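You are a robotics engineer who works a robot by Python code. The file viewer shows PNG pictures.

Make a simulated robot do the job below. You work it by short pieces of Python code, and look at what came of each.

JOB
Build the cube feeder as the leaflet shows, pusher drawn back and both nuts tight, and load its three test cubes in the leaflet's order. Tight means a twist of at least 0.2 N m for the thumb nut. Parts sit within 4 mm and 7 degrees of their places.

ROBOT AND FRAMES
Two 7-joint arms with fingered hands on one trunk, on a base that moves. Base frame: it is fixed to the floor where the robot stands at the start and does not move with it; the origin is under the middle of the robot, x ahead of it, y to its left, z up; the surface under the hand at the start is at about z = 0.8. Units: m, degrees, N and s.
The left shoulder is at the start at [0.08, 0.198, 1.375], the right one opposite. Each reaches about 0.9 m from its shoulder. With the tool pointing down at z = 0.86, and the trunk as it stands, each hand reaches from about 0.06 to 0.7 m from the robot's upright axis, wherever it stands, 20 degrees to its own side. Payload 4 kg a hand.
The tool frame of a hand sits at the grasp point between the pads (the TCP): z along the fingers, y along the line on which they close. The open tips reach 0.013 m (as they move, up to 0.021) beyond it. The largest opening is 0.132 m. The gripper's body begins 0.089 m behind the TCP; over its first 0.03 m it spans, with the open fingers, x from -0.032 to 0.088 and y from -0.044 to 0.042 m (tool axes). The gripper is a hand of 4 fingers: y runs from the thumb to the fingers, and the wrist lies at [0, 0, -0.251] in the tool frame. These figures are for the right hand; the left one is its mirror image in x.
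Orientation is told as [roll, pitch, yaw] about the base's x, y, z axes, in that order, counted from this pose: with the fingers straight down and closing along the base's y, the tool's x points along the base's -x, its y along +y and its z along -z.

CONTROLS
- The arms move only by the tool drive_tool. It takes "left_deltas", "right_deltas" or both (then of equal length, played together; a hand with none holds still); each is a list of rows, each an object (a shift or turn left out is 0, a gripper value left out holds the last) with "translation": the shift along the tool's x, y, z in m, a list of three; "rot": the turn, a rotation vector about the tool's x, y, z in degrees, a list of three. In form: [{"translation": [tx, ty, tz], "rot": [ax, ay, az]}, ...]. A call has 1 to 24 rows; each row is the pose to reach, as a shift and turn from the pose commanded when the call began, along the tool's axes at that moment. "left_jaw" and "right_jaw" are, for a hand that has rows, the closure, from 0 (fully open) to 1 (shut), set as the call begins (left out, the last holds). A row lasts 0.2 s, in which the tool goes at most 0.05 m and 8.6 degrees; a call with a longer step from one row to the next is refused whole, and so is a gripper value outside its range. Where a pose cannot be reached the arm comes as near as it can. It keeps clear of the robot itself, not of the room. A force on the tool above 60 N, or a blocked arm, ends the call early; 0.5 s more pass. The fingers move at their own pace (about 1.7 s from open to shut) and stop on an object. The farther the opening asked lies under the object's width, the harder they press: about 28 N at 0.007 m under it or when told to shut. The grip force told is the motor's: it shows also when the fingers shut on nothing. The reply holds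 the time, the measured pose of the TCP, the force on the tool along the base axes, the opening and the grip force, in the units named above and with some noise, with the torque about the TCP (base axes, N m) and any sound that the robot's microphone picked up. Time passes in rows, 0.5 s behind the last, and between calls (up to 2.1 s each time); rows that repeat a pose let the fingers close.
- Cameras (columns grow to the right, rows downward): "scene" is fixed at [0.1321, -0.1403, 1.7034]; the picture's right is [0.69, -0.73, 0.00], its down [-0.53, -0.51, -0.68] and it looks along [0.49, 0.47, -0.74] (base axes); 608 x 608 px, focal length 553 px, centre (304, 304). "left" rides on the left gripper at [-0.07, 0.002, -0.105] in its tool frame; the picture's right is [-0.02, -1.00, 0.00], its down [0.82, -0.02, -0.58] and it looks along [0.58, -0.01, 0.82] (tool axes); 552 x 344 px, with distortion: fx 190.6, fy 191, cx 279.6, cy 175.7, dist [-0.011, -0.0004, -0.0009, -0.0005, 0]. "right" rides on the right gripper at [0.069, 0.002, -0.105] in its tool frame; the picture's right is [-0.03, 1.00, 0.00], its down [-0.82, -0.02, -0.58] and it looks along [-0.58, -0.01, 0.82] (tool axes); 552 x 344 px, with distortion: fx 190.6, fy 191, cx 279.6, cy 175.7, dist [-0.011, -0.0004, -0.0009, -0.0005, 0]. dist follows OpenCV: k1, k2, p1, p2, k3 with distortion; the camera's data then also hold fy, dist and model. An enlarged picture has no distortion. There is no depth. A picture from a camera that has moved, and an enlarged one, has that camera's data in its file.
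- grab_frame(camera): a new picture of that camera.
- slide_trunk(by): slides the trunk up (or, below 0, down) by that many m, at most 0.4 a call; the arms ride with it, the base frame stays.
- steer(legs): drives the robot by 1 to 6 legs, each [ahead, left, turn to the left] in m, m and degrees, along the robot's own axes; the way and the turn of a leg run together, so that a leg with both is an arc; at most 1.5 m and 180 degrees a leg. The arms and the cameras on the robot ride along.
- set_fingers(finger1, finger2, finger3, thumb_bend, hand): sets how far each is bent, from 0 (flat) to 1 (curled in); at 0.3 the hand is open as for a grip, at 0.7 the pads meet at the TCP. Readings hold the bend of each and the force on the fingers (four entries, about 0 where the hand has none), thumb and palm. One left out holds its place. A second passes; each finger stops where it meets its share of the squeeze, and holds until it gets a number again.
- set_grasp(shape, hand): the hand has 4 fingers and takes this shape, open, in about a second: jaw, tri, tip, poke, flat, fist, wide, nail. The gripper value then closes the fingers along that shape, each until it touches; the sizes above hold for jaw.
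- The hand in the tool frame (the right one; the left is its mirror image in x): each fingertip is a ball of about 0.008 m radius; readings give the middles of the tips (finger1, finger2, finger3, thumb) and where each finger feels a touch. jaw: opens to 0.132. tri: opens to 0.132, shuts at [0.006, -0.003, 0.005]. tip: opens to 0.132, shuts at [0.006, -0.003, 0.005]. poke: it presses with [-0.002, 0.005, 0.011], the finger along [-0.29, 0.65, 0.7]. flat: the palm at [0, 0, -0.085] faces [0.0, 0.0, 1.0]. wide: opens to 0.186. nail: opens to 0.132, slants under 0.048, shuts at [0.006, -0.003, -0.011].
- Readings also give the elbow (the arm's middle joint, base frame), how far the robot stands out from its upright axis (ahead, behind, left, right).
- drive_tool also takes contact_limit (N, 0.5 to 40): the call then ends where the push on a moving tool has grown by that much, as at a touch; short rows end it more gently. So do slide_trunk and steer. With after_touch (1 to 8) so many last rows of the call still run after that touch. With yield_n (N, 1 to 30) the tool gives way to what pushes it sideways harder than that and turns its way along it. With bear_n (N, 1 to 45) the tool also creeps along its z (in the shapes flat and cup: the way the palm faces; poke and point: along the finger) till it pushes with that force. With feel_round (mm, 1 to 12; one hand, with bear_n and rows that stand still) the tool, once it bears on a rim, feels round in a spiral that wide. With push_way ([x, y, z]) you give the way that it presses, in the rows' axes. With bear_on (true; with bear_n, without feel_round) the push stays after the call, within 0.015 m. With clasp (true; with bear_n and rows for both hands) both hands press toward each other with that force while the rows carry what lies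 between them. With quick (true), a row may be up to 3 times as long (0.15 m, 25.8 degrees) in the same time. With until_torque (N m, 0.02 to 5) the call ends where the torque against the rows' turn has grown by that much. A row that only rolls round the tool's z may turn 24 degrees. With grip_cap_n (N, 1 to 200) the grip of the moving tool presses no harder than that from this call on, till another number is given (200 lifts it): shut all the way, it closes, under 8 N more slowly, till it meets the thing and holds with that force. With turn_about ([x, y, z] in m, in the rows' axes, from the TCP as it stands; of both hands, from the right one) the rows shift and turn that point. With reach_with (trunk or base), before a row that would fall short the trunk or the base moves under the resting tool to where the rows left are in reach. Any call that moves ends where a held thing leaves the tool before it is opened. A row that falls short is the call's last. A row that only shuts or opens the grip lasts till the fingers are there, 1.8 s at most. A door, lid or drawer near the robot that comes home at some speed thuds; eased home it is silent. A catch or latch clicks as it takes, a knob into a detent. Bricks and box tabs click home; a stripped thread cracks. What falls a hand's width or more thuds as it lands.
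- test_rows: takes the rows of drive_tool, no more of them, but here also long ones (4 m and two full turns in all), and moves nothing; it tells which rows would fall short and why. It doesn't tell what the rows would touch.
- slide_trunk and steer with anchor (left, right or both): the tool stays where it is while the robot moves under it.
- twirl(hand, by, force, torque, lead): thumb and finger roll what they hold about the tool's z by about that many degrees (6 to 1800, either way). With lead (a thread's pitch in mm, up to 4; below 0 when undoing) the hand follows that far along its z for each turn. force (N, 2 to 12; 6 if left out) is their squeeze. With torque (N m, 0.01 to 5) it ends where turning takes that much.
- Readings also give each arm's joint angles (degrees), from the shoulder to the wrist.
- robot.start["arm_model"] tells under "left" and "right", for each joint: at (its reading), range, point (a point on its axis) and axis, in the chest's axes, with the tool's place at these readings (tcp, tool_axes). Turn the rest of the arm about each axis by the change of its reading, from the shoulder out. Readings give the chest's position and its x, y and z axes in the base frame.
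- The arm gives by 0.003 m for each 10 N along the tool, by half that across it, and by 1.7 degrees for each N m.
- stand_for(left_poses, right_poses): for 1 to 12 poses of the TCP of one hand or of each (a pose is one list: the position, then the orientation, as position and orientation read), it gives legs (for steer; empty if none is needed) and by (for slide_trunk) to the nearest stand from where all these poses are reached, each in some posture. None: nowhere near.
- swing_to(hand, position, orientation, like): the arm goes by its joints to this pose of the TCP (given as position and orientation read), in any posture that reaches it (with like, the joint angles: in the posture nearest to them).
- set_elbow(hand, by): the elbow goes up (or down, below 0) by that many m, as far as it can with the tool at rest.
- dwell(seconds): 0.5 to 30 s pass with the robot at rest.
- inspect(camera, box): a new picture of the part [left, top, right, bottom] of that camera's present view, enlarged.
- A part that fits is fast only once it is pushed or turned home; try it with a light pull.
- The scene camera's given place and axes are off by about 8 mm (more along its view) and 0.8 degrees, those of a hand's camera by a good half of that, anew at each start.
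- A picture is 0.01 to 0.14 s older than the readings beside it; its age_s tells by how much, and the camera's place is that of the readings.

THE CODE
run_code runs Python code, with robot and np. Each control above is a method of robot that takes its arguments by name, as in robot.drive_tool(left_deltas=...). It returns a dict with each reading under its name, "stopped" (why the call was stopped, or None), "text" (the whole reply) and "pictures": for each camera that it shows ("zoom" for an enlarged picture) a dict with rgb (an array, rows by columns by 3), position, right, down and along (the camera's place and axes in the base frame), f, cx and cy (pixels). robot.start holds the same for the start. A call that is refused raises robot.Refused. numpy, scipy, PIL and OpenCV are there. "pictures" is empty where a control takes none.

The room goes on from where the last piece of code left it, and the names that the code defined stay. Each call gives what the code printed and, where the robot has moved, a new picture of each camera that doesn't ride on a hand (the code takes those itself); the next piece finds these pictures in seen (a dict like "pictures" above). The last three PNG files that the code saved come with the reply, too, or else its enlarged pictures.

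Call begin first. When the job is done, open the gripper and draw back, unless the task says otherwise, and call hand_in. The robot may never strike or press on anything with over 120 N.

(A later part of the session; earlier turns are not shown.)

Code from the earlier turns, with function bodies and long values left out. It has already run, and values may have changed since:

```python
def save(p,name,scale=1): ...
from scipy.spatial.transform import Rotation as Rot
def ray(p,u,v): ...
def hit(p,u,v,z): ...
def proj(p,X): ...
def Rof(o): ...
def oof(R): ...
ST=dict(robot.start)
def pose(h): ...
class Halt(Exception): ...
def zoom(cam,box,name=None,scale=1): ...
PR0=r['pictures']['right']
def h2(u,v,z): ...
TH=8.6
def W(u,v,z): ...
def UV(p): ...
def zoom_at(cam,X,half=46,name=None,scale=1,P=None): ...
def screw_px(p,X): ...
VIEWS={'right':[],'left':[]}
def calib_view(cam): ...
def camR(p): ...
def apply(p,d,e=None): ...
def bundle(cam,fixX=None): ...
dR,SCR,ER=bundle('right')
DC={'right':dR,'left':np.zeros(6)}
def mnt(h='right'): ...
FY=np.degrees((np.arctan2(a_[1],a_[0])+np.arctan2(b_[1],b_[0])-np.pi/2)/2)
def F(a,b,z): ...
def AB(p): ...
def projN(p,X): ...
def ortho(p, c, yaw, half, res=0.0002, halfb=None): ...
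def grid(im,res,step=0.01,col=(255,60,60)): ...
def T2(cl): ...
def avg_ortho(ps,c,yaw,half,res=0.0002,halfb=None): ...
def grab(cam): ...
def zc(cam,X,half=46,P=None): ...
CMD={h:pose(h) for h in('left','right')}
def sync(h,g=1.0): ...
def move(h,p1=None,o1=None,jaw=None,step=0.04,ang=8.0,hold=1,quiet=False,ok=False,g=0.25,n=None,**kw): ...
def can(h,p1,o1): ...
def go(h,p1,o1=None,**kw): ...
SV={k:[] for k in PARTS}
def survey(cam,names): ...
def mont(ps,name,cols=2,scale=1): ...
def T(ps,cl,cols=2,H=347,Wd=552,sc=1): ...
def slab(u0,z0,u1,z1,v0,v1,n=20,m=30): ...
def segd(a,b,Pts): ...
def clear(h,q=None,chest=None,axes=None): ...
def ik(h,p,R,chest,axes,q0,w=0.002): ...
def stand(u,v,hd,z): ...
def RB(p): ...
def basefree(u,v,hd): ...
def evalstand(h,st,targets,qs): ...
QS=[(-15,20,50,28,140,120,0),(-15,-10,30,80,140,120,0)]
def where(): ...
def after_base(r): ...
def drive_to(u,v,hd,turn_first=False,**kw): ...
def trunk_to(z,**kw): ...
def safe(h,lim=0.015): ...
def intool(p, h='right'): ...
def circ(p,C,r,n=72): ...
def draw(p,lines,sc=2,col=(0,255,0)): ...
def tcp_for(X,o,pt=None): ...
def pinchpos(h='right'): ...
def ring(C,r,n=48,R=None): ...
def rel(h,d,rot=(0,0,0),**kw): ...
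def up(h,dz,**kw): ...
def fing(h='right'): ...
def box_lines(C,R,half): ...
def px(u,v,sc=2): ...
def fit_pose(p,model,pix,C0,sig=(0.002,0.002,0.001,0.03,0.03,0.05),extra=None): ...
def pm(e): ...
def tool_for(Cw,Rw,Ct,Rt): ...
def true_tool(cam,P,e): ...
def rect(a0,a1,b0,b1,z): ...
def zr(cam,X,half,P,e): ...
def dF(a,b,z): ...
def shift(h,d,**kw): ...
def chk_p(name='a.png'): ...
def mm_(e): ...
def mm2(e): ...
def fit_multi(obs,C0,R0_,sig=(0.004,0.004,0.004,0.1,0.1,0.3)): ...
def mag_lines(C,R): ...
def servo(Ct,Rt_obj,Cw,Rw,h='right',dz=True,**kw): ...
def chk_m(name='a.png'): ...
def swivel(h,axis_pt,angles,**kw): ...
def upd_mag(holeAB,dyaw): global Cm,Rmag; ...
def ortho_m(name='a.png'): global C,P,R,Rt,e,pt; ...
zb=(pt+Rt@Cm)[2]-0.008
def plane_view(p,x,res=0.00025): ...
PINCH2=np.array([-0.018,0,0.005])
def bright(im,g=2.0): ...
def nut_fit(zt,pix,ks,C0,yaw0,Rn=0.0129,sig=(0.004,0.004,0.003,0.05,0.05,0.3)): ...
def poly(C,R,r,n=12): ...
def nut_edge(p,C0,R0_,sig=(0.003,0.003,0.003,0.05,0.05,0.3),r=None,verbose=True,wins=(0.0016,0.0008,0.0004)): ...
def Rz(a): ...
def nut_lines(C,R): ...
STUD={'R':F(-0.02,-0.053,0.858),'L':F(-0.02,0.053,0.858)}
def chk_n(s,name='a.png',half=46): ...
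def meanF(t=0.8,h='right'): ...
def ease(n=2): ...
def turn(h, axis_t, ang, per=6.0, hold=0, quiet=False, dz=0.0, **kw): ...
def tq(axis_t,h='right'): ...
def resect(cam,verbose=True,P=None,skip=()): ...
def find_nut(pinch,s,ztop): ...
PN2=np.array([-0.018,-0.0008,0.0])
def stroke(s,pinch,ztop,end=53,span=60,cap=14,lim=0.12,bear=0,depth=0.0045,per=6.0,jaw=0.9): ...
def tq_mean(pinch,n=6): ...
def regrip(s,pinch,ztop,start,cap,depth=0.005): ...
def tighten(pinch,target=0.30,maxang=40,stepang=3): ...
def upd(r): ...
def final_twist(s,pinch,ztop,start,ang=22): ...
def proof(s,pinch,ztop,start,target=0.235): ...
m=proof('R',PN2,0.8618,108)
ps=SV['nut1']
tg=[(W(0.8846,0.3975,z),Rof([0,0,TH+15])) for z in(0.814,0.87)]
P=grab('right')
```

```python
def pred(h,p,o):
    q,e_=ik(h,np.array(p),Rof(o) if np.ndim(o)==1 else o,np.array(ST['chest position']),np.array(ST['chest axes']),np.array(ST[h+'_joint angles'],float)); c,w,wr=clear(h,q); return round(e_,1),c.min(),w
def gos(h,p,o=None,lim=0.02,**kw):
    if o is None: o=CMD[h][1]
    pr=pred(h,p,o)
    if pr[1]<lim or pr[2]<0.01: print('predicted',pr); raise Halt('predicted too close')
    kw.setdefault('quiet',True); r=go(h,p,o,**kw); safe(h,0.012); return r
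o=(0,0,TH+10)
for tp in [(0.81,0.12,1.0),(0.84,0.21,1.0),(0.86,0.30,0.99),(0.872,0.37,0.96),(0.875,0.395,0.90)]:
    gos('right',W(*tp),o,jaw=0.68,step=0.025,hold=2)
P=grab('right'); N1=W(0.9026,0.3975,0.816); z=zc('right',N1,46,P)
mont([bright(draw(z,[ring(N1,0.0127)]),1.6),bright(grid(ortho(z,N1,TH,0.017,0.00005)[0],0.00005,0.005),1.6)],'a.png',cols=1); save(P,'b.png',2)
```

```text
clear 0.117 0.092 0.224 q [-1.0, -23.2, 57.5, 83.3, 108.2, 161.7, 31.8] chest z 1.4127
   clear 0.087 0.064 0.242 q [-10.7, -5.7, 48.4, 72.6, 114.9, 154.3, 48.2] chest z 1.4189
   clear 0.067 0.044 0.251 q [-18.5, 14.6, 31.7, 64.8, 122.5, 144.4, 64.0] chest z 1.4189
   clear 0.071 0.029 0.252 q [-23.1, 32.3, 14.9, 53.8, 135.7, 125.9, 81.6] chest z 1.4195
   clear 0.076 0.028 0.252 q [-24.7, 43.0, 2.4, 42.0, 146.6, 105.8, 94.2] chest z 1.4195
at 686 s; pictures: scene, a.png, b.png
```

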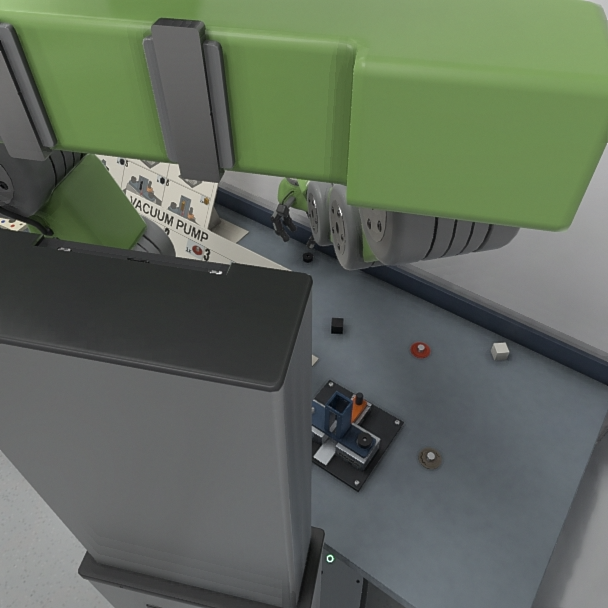

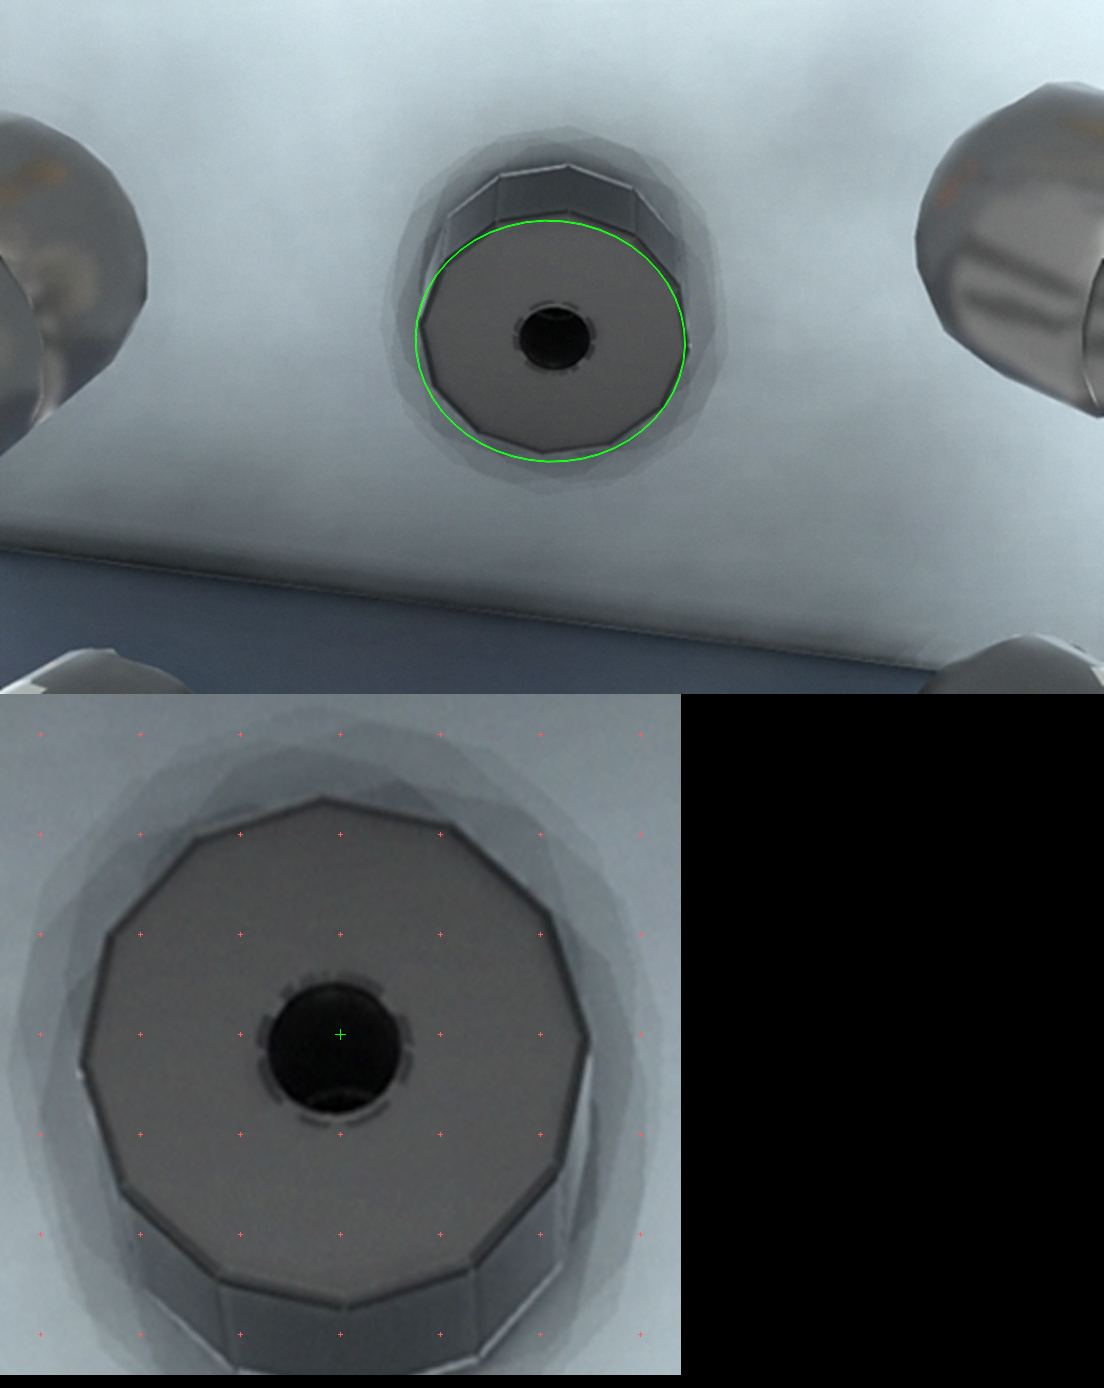

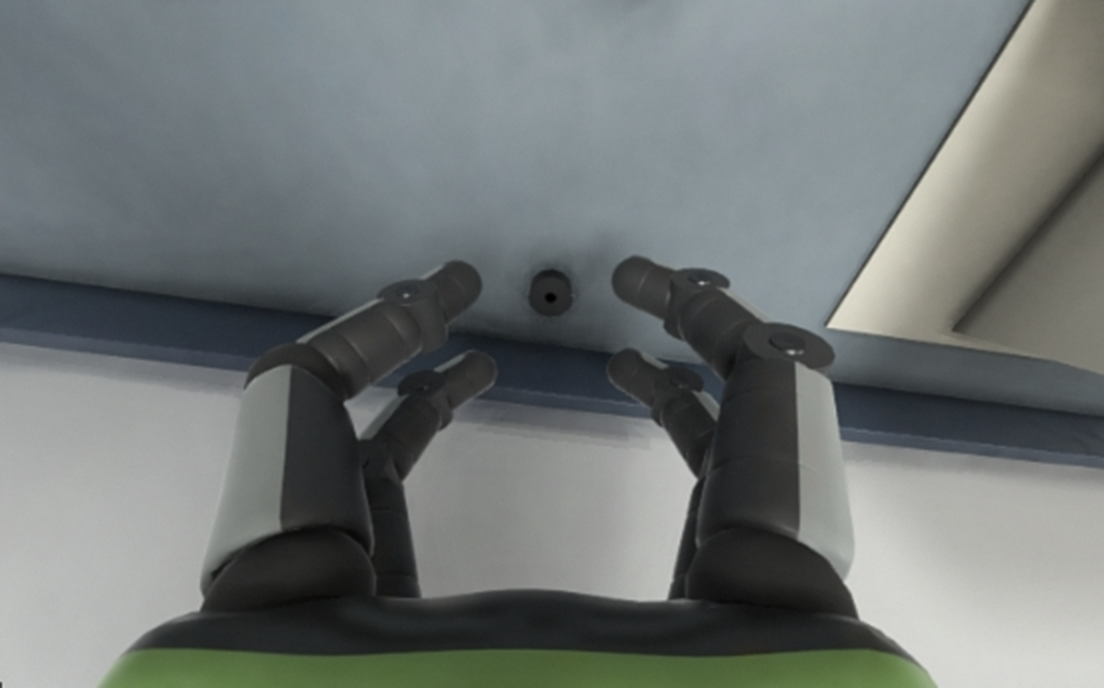

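```python
Pc=apply(PR0,dR)
for uv in[(490,540),(484,580)]:
    o_,d_=ray(Pc,uv[0]/2,uv[1]/2); o_=UV(o_); d_=UV(d_)
    print([ (o_+d_*(vw-o_[1])/d_[1]).round(3) for vw in(-0.338,-0.35)])
trunk_to(1.372); safe('right')
N1=W(0.9019,0.3977,0.8155); o=(0,0,TH+17.7)
gos('right',tcp_for(N1+[0,0,0.012],o,PINCH2+[0.0004,-0.0005,0]),o,jaw=0.70,step=0.005,hold=3,contact_limit=4)
print(ST['right_mean force'])
def table_nut(X,ang0):
    p,R=pose('right'); S=R.T@(np.array(X)-p); P=robot.grab_frame(camera='right')['pictures']['right']; u,v=proj(intool(P),S)
    z=intool(zoom('right',[round(u)-46,round(v)-28,round(u)+46,round(v)+29]))
    best=None
    for dx in(-0.0015,0,0.0015):
      for dy in(-0.0015,0,0.0015):
        c=nut_edge(z,S+[dx,dy,0],Rz(ang0),sig=(0.003,0.003,0.0015,0.01,0.01,0.3),verbose=False); sc=c[2]+(60-c[3])*0.02
        if best is None or sc<best[0]: best=(sc,c)
    C,Rr,med,n=best[1]; print('   nut',(C*1e3).round(2),Rot.from_matrix(Rr).as_euler('zyx',degrees=True).round(1),round(med,2),n,'world',UV(p+R@C)); return C,Rr,z
Cn,Rn,z=table_nut(N1,15); save({'rgb':bright(draw(z,nut_lines(Cn,Rn)),1.5)},'a.png'); save(grab('right'),'b.png',2)
```

```text
[array([ 1.009, -0.338,  0.744]), array([ 1.041, -0.35 ,  0.726])]
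[array([ 1.009, -0.338,  0.818]), array([ 1.041, -0.35 ,  0.804])]
stand [ 0.343  0.125 23.1    1.372] stop None []
   clear 0.036 0.029 0.252 q [-24.6, 42.9, 2.2, 42.1, 146.9, 105.3, 94.3] chest z 1.3722
   clear 0.051 0.019 0.252 q [-23.8, 48.5, -2.5, 34.7, 150.5, 96.6, 89.9] chest z 1.3722
[0.25, 0.07, -0.15]
   nut [-19.85   0.09  19.23] [14.6  0.7 -0.1] 0.2 60 world [0.9039 0.3985 0.8145]
at 689 s; pictures: scene, a.png, b.png
```

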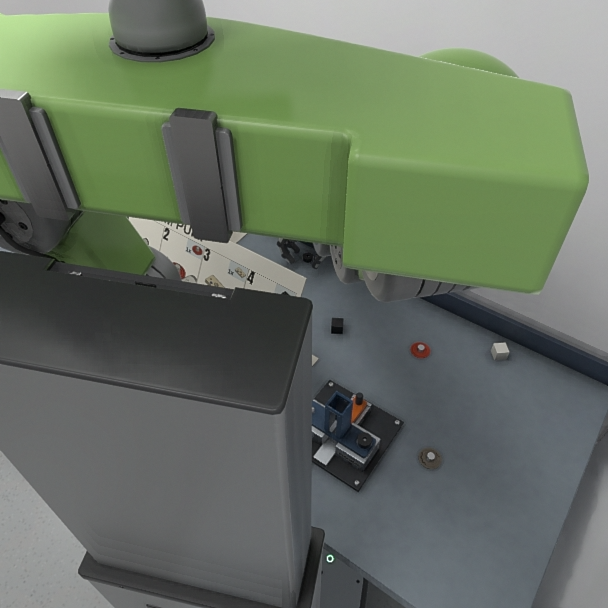

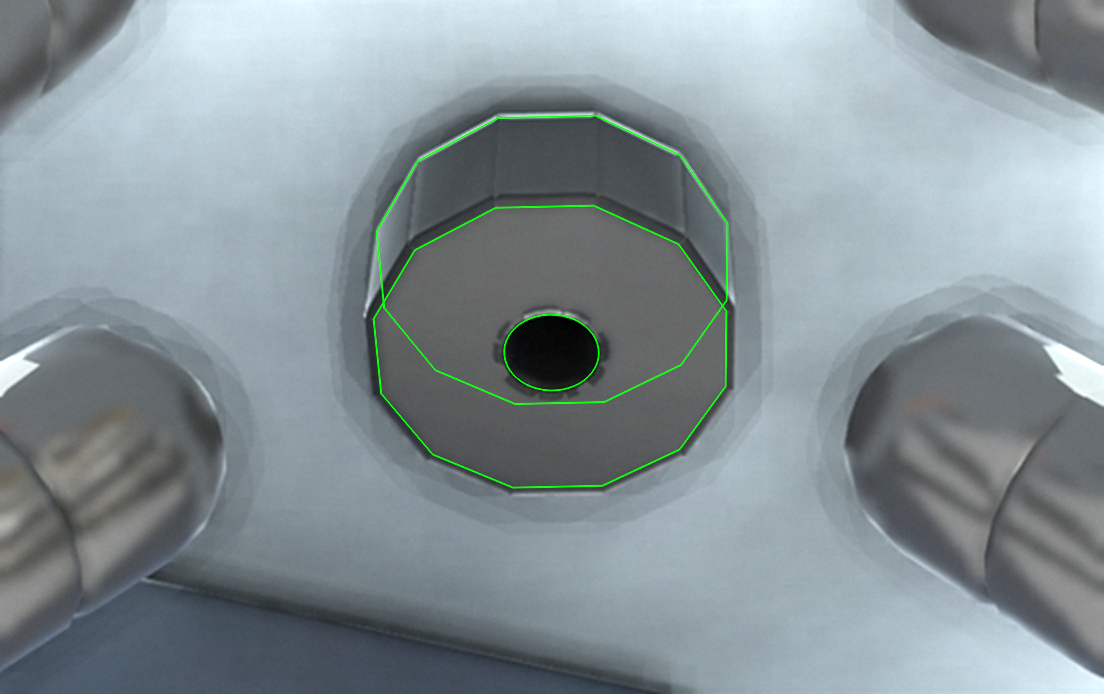

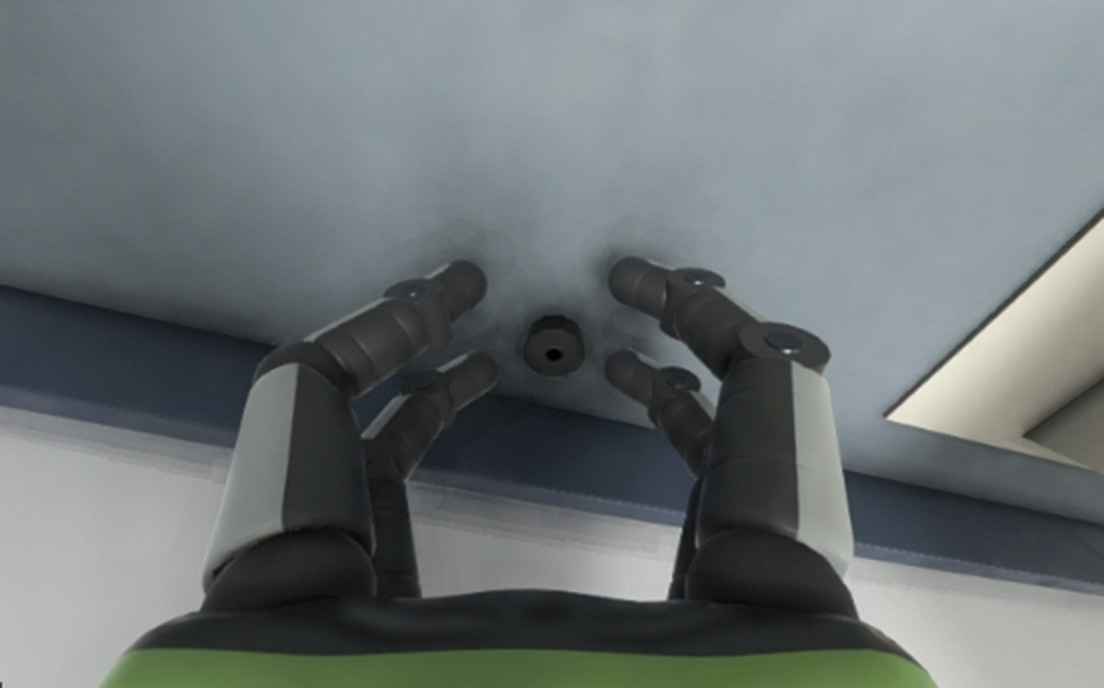

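```python
d=np.array([-0.001,0.0009,0.0175]); p,R=CMD['right']
gos('right',p+R@d,step=0.003,hold=3,contact_limit=3,g=0)
Cn,Rn,z=table_nut(W(0.903,0.3983,0.8158),15); save({'rgb':bright(draw(z,nut_lines(Cn,Rn)),1.5)},'b.png')
d=Cn-np.array([-0.0182,-0.0008,Cn[2]])
if np.linalg.norm(d)>0.0007: rel('right',d,g=0,hold=2,quiet=True)
move('right',jaw=0.90,grip_cap_n=14,hold=6,g=0,quiet=True); fing()
up('right',0.03,step=0.005,hold=3,g=0); fing(); safe('right')
z=intool(zoom('right',[230,150,322,207])); Cn,Rn,_,_=nut_edge(z,np.array([-0.018,-0.0008,0]),Rn)
save({'rgb':bright(draw(z,nut_lines(Cn,Rn)),1.5)},'a.png')
```

```text
clear 0.064 0.019 0.252 q [-23.9, 54.5, -7.5, 27.1, 154.0, 88.1, 93.5] chest z 1.3722
   nut [-19.4   -1.31   1.88] [14.9 -1.9  0.1] 0.3 55 world [0.9036 0.3979 0.8146]
   fingers [0.1, 11.9, 11.9, 0.0, 0.0, 0.1] [0.73, 0.64, 0.65, 0.67] [[0.0179, 0.0042, 0.0001], [-0.0177, 0.0181, 0.0042], [-0.0177, -0.0179, 0.0038], [0.0184, -0.0079, 0.0011]] w 0.0175 g 13.8
right t 701.0 stop None pos [0.8177, 0.5213, 0.8459] ori [-0.2, -0.1, 26.2] F [0.0, -0.3, -0.4] M [0.02, 0.0, 0.0] w 0.0175 g 14.3
    right joints allow a turn about the tool's z of: [80.0, -260.0]
   fingers [0.0, 12.1, 12.0, 0.1, 0.0, 0.0] [0.73, 0.64, 0.65, 0.67] [[0.0179, 0.0042, 0.0001], [-0.0177, 0.0181, 0.0042], [-0.0177, -0.0179, 0.0038], [0.0183, -0.0074, 0.0006]] w 0.0175 g 14.3
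   clear 0.049 0.018 0.252 q [-23.7, 46.6, -0.2, 37.1, 148.8, 100.5, 88.1] chest z 1.3722
   nut [-18.05  -0.65  -0.45] zyx [15.  -1.8 -0.4] n 60 med res 0.39
at 701 s; pictures: scene, b.png, a.png
```

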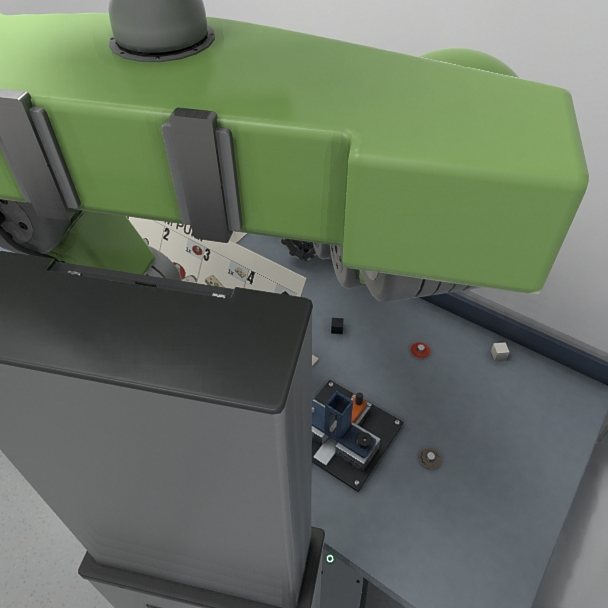

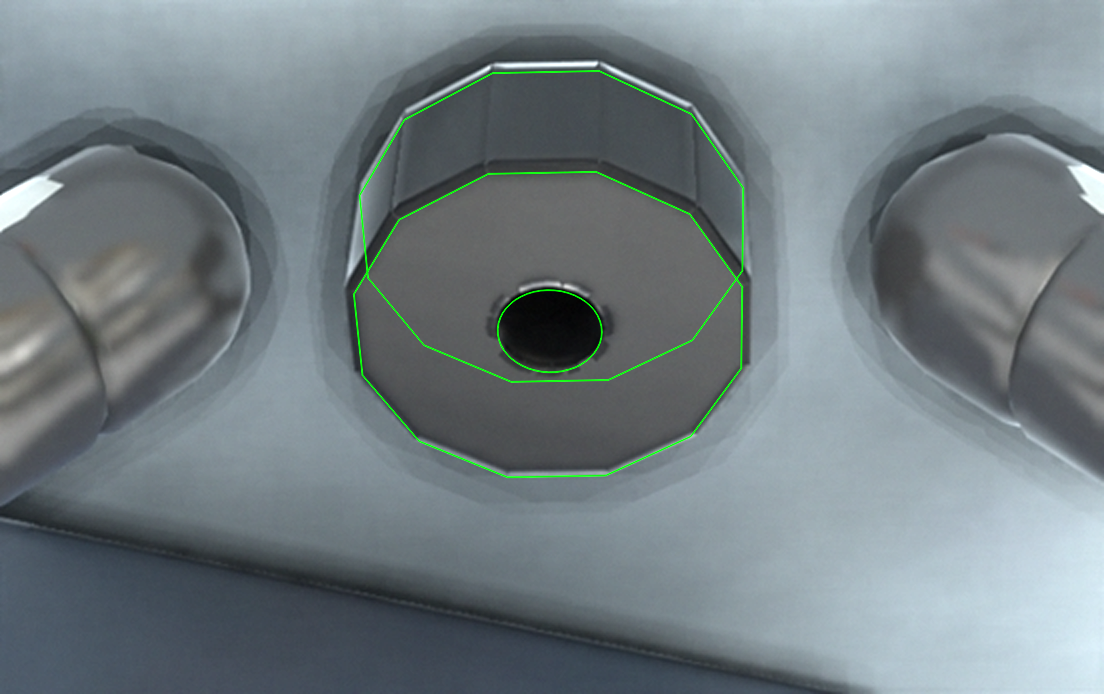

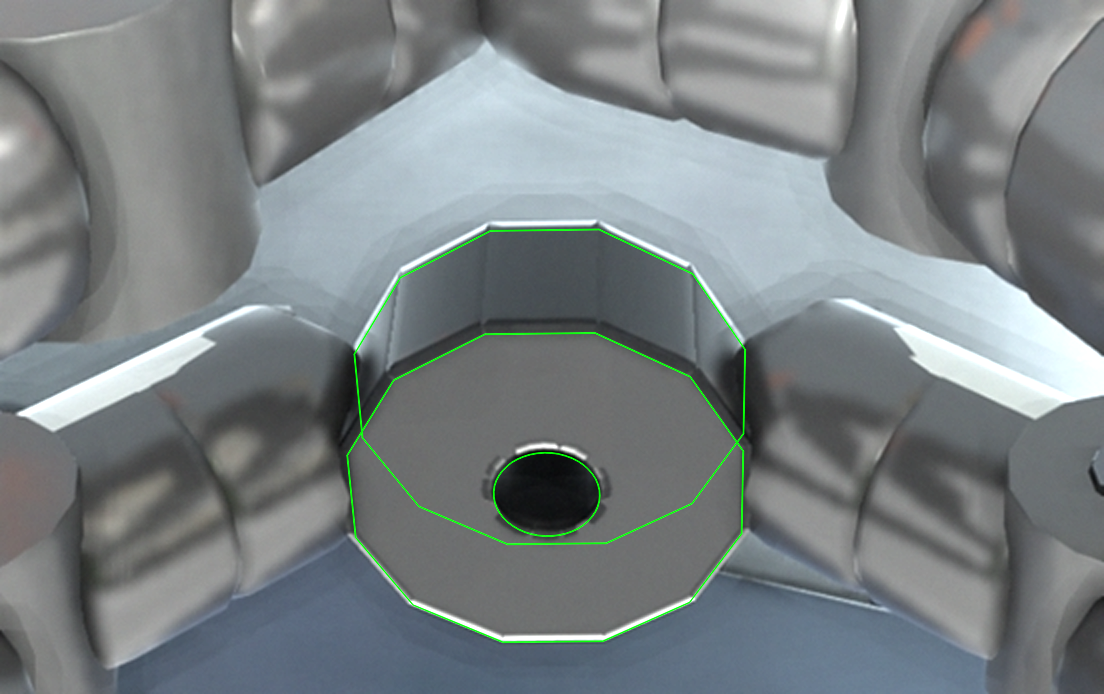

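```python
trunk_to(1.42); safe('right')
o=(0,0,TH+15)
for tp in [(0.872,0.37,0.96),(0.86,0.30,0.99),(0.84,0.21,1.0),(0.81,0.12,0.99),(0.79,0.03,0.97)]:
    gos('right',W(*tp),o,step=0.02)
drive_to(0.343,0.125,0,anchor='right'); safe('right')
drive_to(0.185,0.102,0); safe('right'); fing()
print(UV(pose('right')[0]),ST['right_orientation'])
save(grab('right'),'a.png',2)
```

```text
stand [ 0.343  0.125 23.1    1.417] stop None []
   clear 0.084 0.018 0.252 q [-23.7, 45.5, 1.6, 37.3, 148.3, 101.7, 87.6] chest z 1.4166
   clear 0.068 0.032 0.251 q [-22.9, 30.4, 17.7, 53.4, 135.5, 126.5, 76.3] chest z 1.4167
   clear 0.07 0.043 0.251 q [-18.2, 13.9, 32.3, 64.2, 124.4, 142.6, 60.5] chest z 1.4234
   clear 0.089 0.064 0.241 q [-10.9, -5.8, 48.1, 72.7, 115.2, 153.8, 44.1] chest z 1.4234
   clear 0.12 0.093 0.225 q [-0.9, -22.5, 53.4, 82.9, 117.7, 151.0, 36.5] chest z 1.4294
   clear 0.162 0.114 0.235 q [13.3, -31.9, 51.9, 91.5, 122.5, 145.2, 27.1] chest z 1.4294
stand [ 0.344  0.123 -0.3    1.429] stop None []
   clear 0.174 0.114 0.193 q [-15.4, -13.6, 46.1, 78.4, 122.8, 144.1, 33.2] chest z 1.4292
stand [ 0.189  0.106 -0.2    1.431] stop None []
   clear 0.134 0.271 0.173 q [-15.4, -13.6, 46.1, 78.4, 122.9, 144.1, 33.3] chest z 1.4312
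   fingers [0.1, 11.9, 11.9, 0.0, 0.1, 0.1] [0.73, 0.64, 0.65, 0.67] [[0.0179, 0.0042, 0.0001], [-0.0177, 0.0181, 0.0042], [-0.0177, -0.0179, 0.0038], [0.0183, -0.0074, 0.0006]] w 0.0176 g 14.3
[0.6334 0.0085 0.9694] [-0.2, 0.0, 23.3]
at 718 s; pictures: scene, a.png
```

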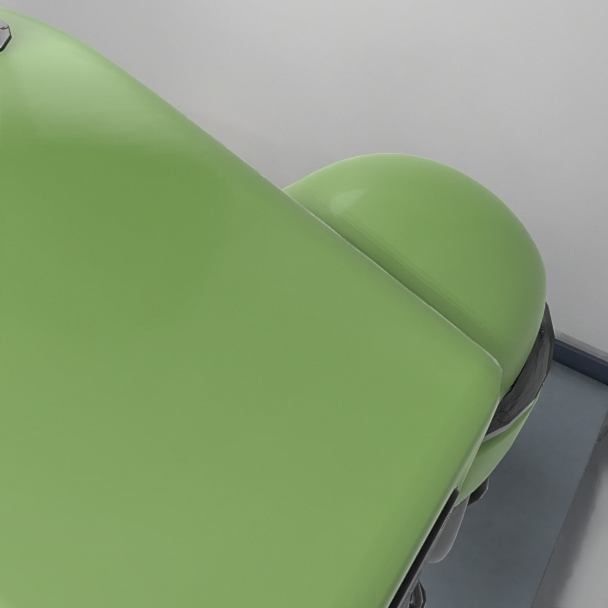

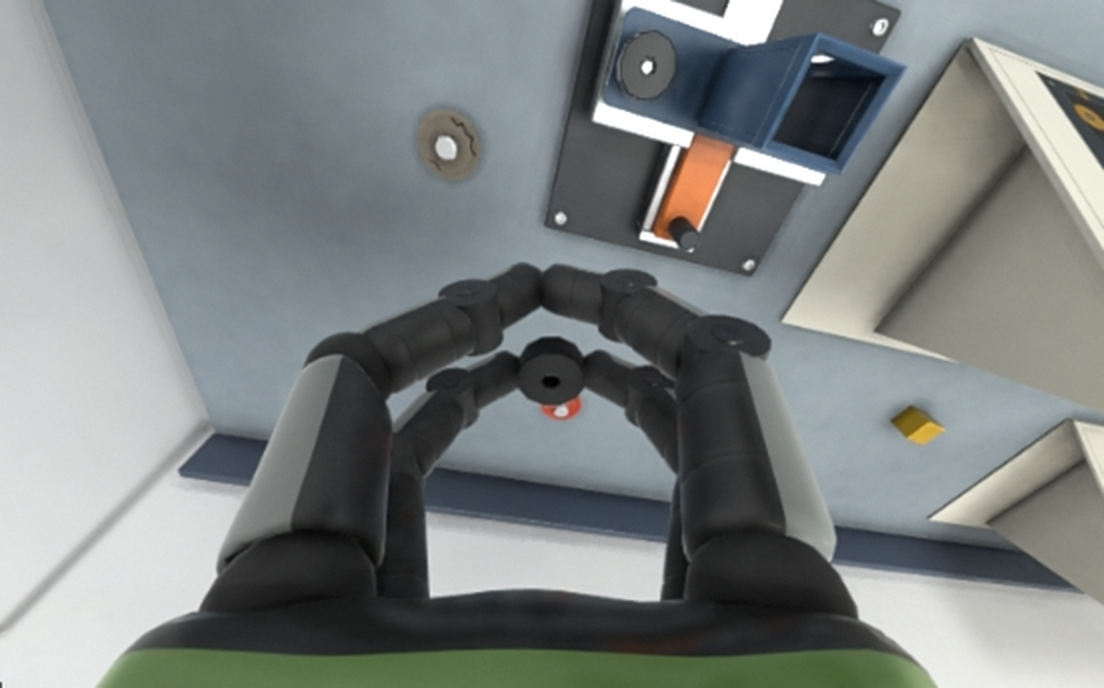

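```python
trunk_to(1.41,anchor='right')
o=(0,0,TH+60); X=W(0.72,-0.11,0.8158)
gos('right',tcp_for(X+[0,0,0.10],o,Cn),o,step=0.02,ang=6)
gos('right',tcp_for(X+[0,0,0.006],o,Cn),o,step=0.012,hold=2,contact_limit=4)
r=shift('right',[0,0,-0.009],step=0.0008,hold=0,contact_limit=2.5,ok=True,quiet=True); print(meanF())
move('right',jaw=0.68,hold=4,g=0,quiet=True)
shift('right',[0,0,0.001],hold=1,quiet=True)
rel('right',[-0.0363,0,0],step=0.006,hold=3,g=0,contact_limit=3,quiet=True)
Cn,Rn,z=table_nut(X,15); save({'rgb':bright(draw(z,nut_lines(Cn,Rn)),1.5)},'a.png'); save(grab('right'),'b.png',2)
```

```text
stand [ 0.19   0.106 -0.2    1.412] stop None []
   clear 0.273 0.194 0.112 q [4.5, 0.3, 40.2, 61.3, 135.0, 127.5, -20.0] chest z 1.4119
   clear 0.265 0.195 0.112 q [4.5, 6.7, 25.3, 55.6, 146.6, 106.3, -8.4] chest z 1.4119
right t 728.8 stop stopped in row 12 (right hand): the force on the tool changed by as much as was asked; the commanded pose now lies on the row's line, as far along as the tool got pos [0.7204, -0.0173, 0.814] ori [0.2, -0.3, 68.5] F [-1.3, -0.8, 1.5] M [0.07, -0.04, 0.0] w 0.0179 g 13.8
    right joints allow a turn about the tool's z of: [180.0, -170.0] | stopped in row 12 (right hand): the force on the tool changed by as much as was asked; the commanded pose now lies on the row's line, as far along as the tool got
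[ 0.39 -0.13  1.44]
   nut [16.91 -1.38  1.73] [15.1  0.4 -0.2] 0.15 60 world [ 0.7193 -0.1104  0.8142]
at 735 s; pictures: scene, a.png, b.png
```

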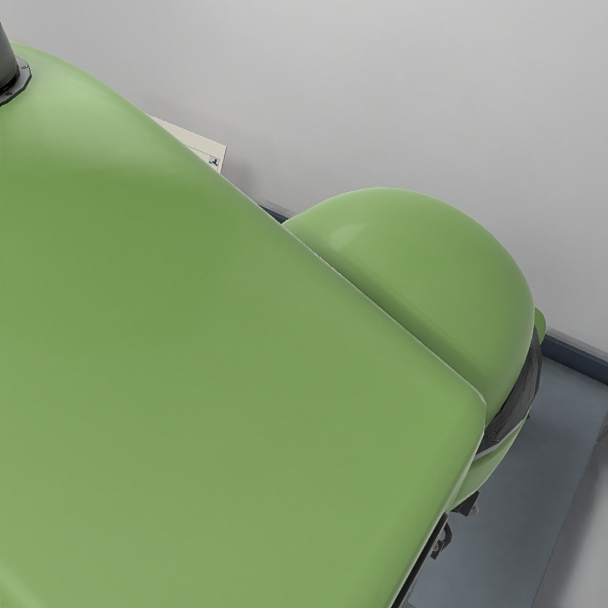

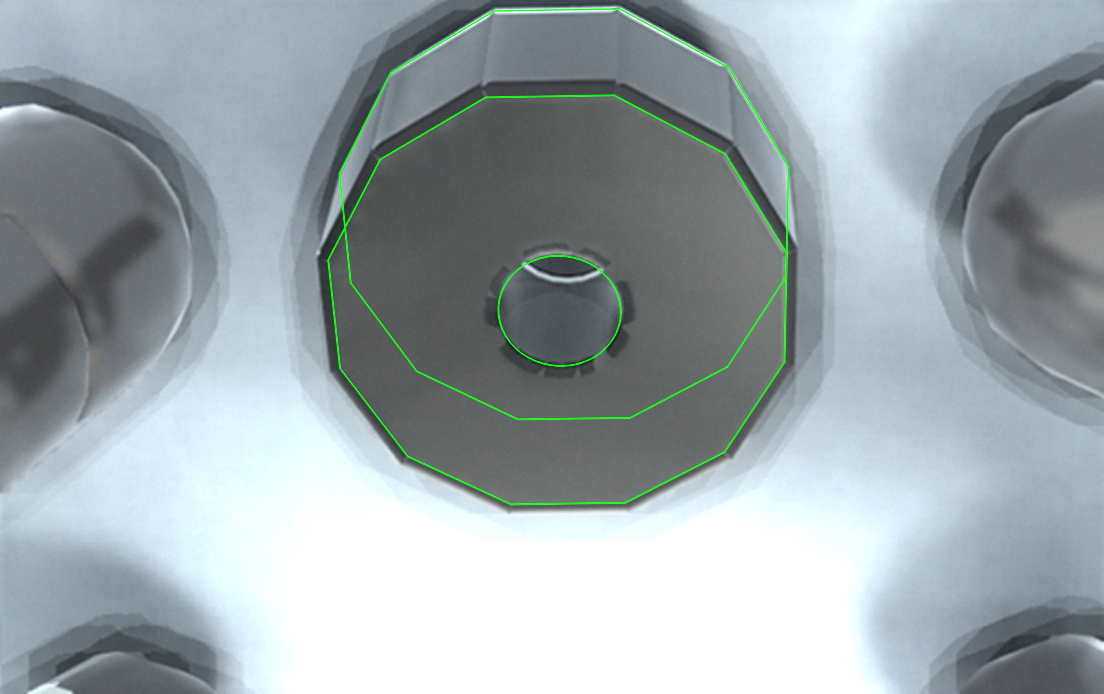

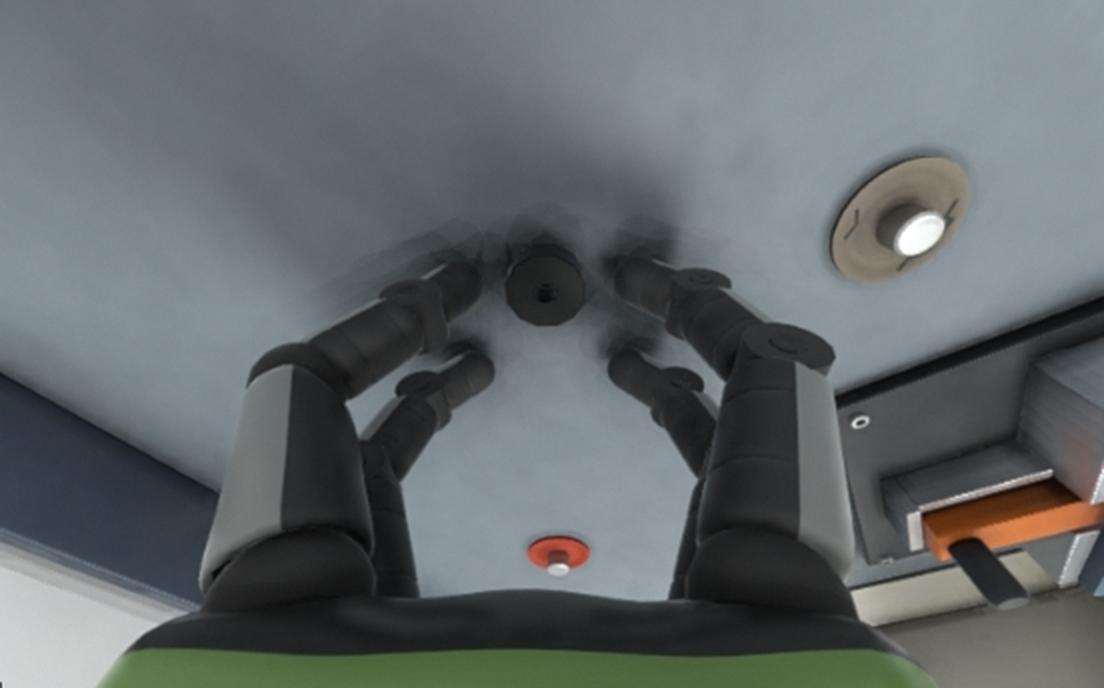

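```python
rel('right',[-0.0008,-0.0007,0.0006],g=0,hold=2,quiet=True)
move('right',jaw=0.90,grip_cap_n=14,hold=6,g=0,quiet=True); fing(); print(ST.get('right_touch'))
up('right',0.03,step=0.005,hold=3,g=0); fing()
z=intool(zoom('right',[230,115,322,172])); Cn,Rn,_,_=nut_edge(z,np.array([0.018,-0.0005,0.0005]),Rn,wins=(0.0025,0.0012,0.0006,0.0004))
save({'rgb':bright(draw(z,nut_lines(Cn,Rn)),1.5)},'a.png')
```

```text
fingers [12.6, 0.0, 0.1, 0.0, 12.6, 0.0] [0.64, 0.72, 0.72, 0.64] [[0.0181, 0.0181, 0.0051], [-0.0184, 0.0047, 0.0], [-0.0179, -0.0054, 0.0006], [0.0181, -0.0174, 0.0049]] w 0.0188 g 14.3
[[0.0176, 0.0126, 0.0047], None, None, [0.017, -0.0121, 0.0049]]
right t 739.5 stop None pos [0.7352, 0.0163, 0.8442] ori [-0.1, 0.0, 68.5] F [-0.4, -0.6, -0.3] M [0.01, 0.02, 0.0] w 0.0188 g 14.2
    right joints allow a turn about the tool's z of: [180.0, -170.0]
   fingers [12.5, 0.0, 0.1, 0.0, 12.6, 0.0] [0.64, 0.72, 0.72, 0.64] [[0.0181, 0.0181, 0.0051], [-0.0184, 0.0047, 0.0], [-0.0179, -0.0054, 0.0006], [0.0181, -0.0174, 0.0049]] w 0.0188 g 14.2
   nut [17.87 -0.41 -0.1 ] zyx [14.8  0.2 -0.5] n 60 med res 0.13
at 740 s; pictures: scene, a.png
```

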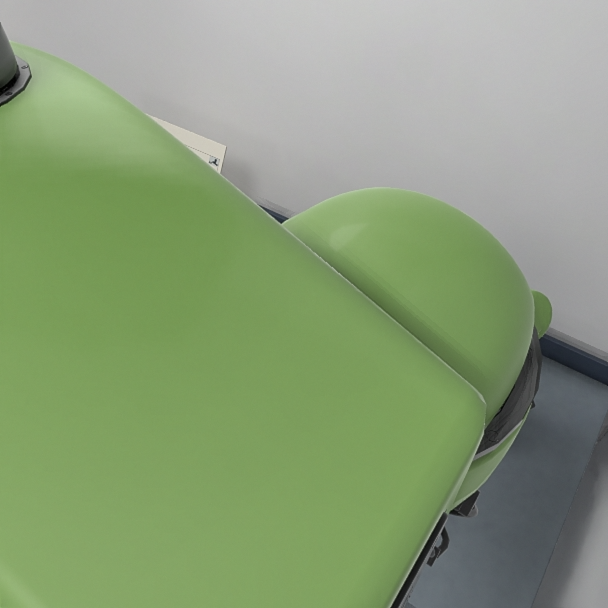

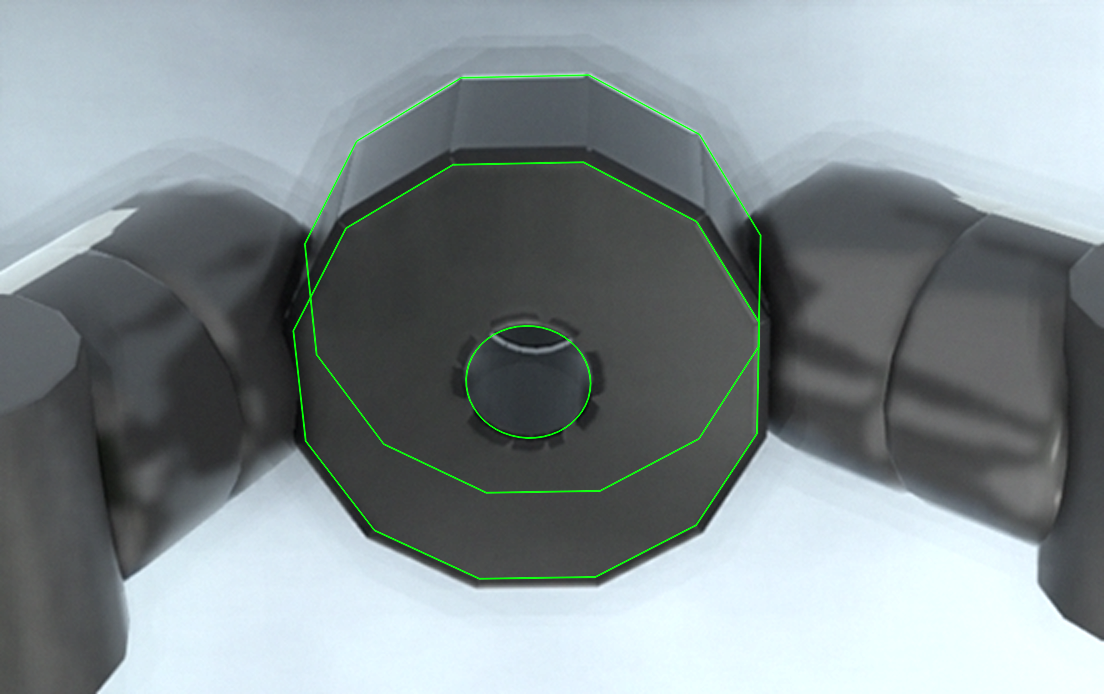

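```python
Cn=np.array([0.0181,-0.0004,-0.0004])
o=(0,0,FY+90)
gos('right',W(0.70,-0.08,0.965),step=0.02)
gos('right',W(0.58,0.05,0.97),o,step=0.02,ang=5,hold=2)
Pa=grab('right'); e,P=resect('right'); Pa=apply(P,DC['right'],e)
def edge_lines(v): return [[W(0.488,v,0.8),W(0.629,v,1.068)]]
za=zr('right',W(0.52,0.2165,0.86),80,P,e)
gos('right',tcp_for(STUD['L']+[0,0,0.105],o,Cn),o,step=0.015,hold=2)
e,P=resect('right'); Pb=apply(P,DC['right'],e); zb=zr('right',W(0.52,0.2165,0.86),80,P,e)
mont([draw(za,edge_lines(0.2165)),draw(zb,edge_lines(0.2165))],'a.png',cols=1); save({'rgb':draw(Pb,edge_lines(0.2165))},'b.png')
```

```text
clear 0.231 0.205 0.159 q [-1.7, -4.6, 49.5, 64.2, 126.1, 139.9, -22.4] chest z 1.4119
   clear 0.095 0.325 0.153 q [-24.2, -27.6, 60.7, 78.3, 121.8, 145.5, -34.4] chest z 1.4132
   resect [0, 2, 3] mm [ 0.2   1.09 -0.11] deg [ 0.01 -0.    0.05] cost 2.0
predicted (np.float64(0.0), np.float64(0.001), np.float64(0.355))
Traceback (most recent call last):
  File "code82", line 9, in <module>
    gos('right',tcp_for(STUD['L']+[0,0,0.105],o,Cn),o,step=0.015,hold=2)
    ~~~^^^^^^^^^^^^^^^^^^^^^^^^^^^^^^^^^^^^^^^^^^^^^^^^^^^^^^^^^^^^^^^^^
  File "code76", line 7, in gos
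    if pr[1]<lim or pr[2]<0.01: print('predicted',pr); raise Halt('predicted too close')
                                                       ^^^^^^^^^^^^^^^^^^^^^^^^^^^^^^^^^
Halt: predicted too close
at 744 s; pictures: scene, 1313_zoom.png, 1314_zoom.png, 1315_zoom.png
```

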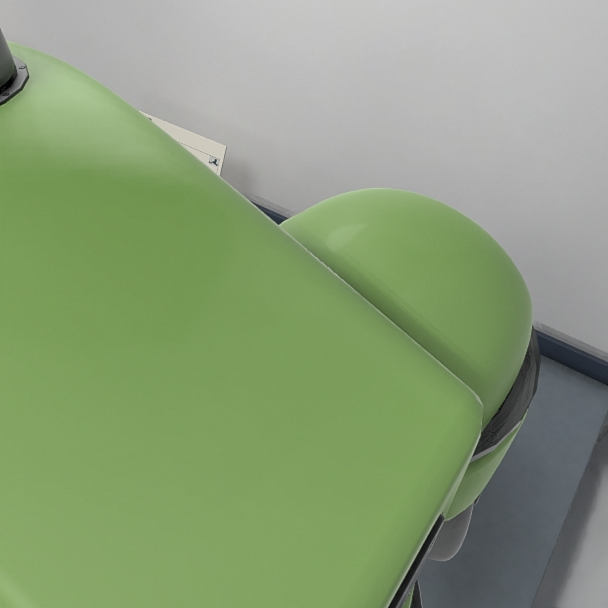

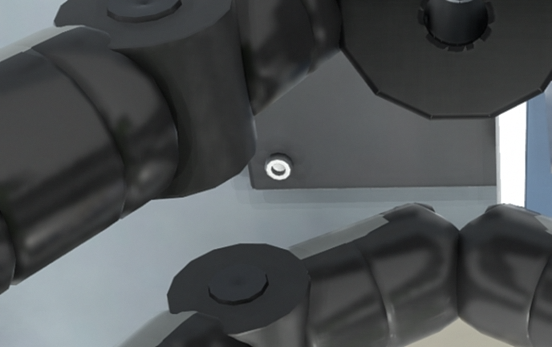

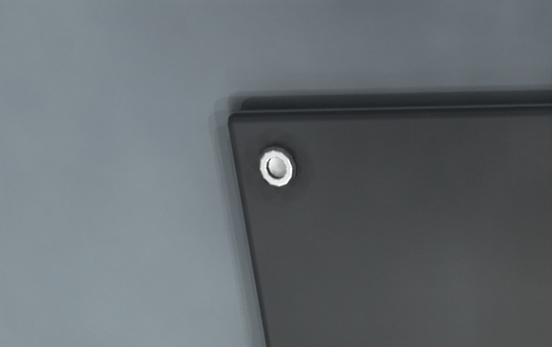

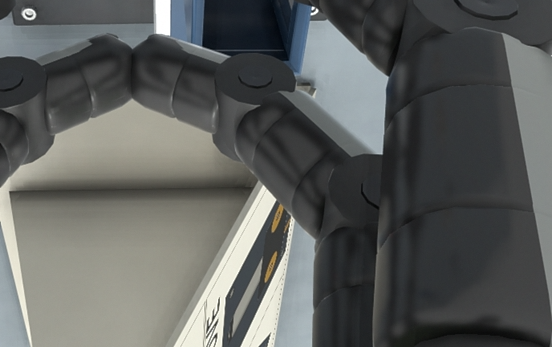

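```python
Ps=[apply(VIEWS['right'][k]['P'],dR,ER[k]) for k in(0,1,4,7)]
mont([draw(p,edge_lines(0.2165)) for p in Ps[:2]],'a.png',cols=1); mont([draw(p,edge_lines(0.2165)) for p in Ps[2:]],'b.png',cols=1)
save({'rgb':draw(za,edge_lines(0.2165))},'c.png')
```

```text
at 744 s; pictures: a.png, b.png, c.png
```

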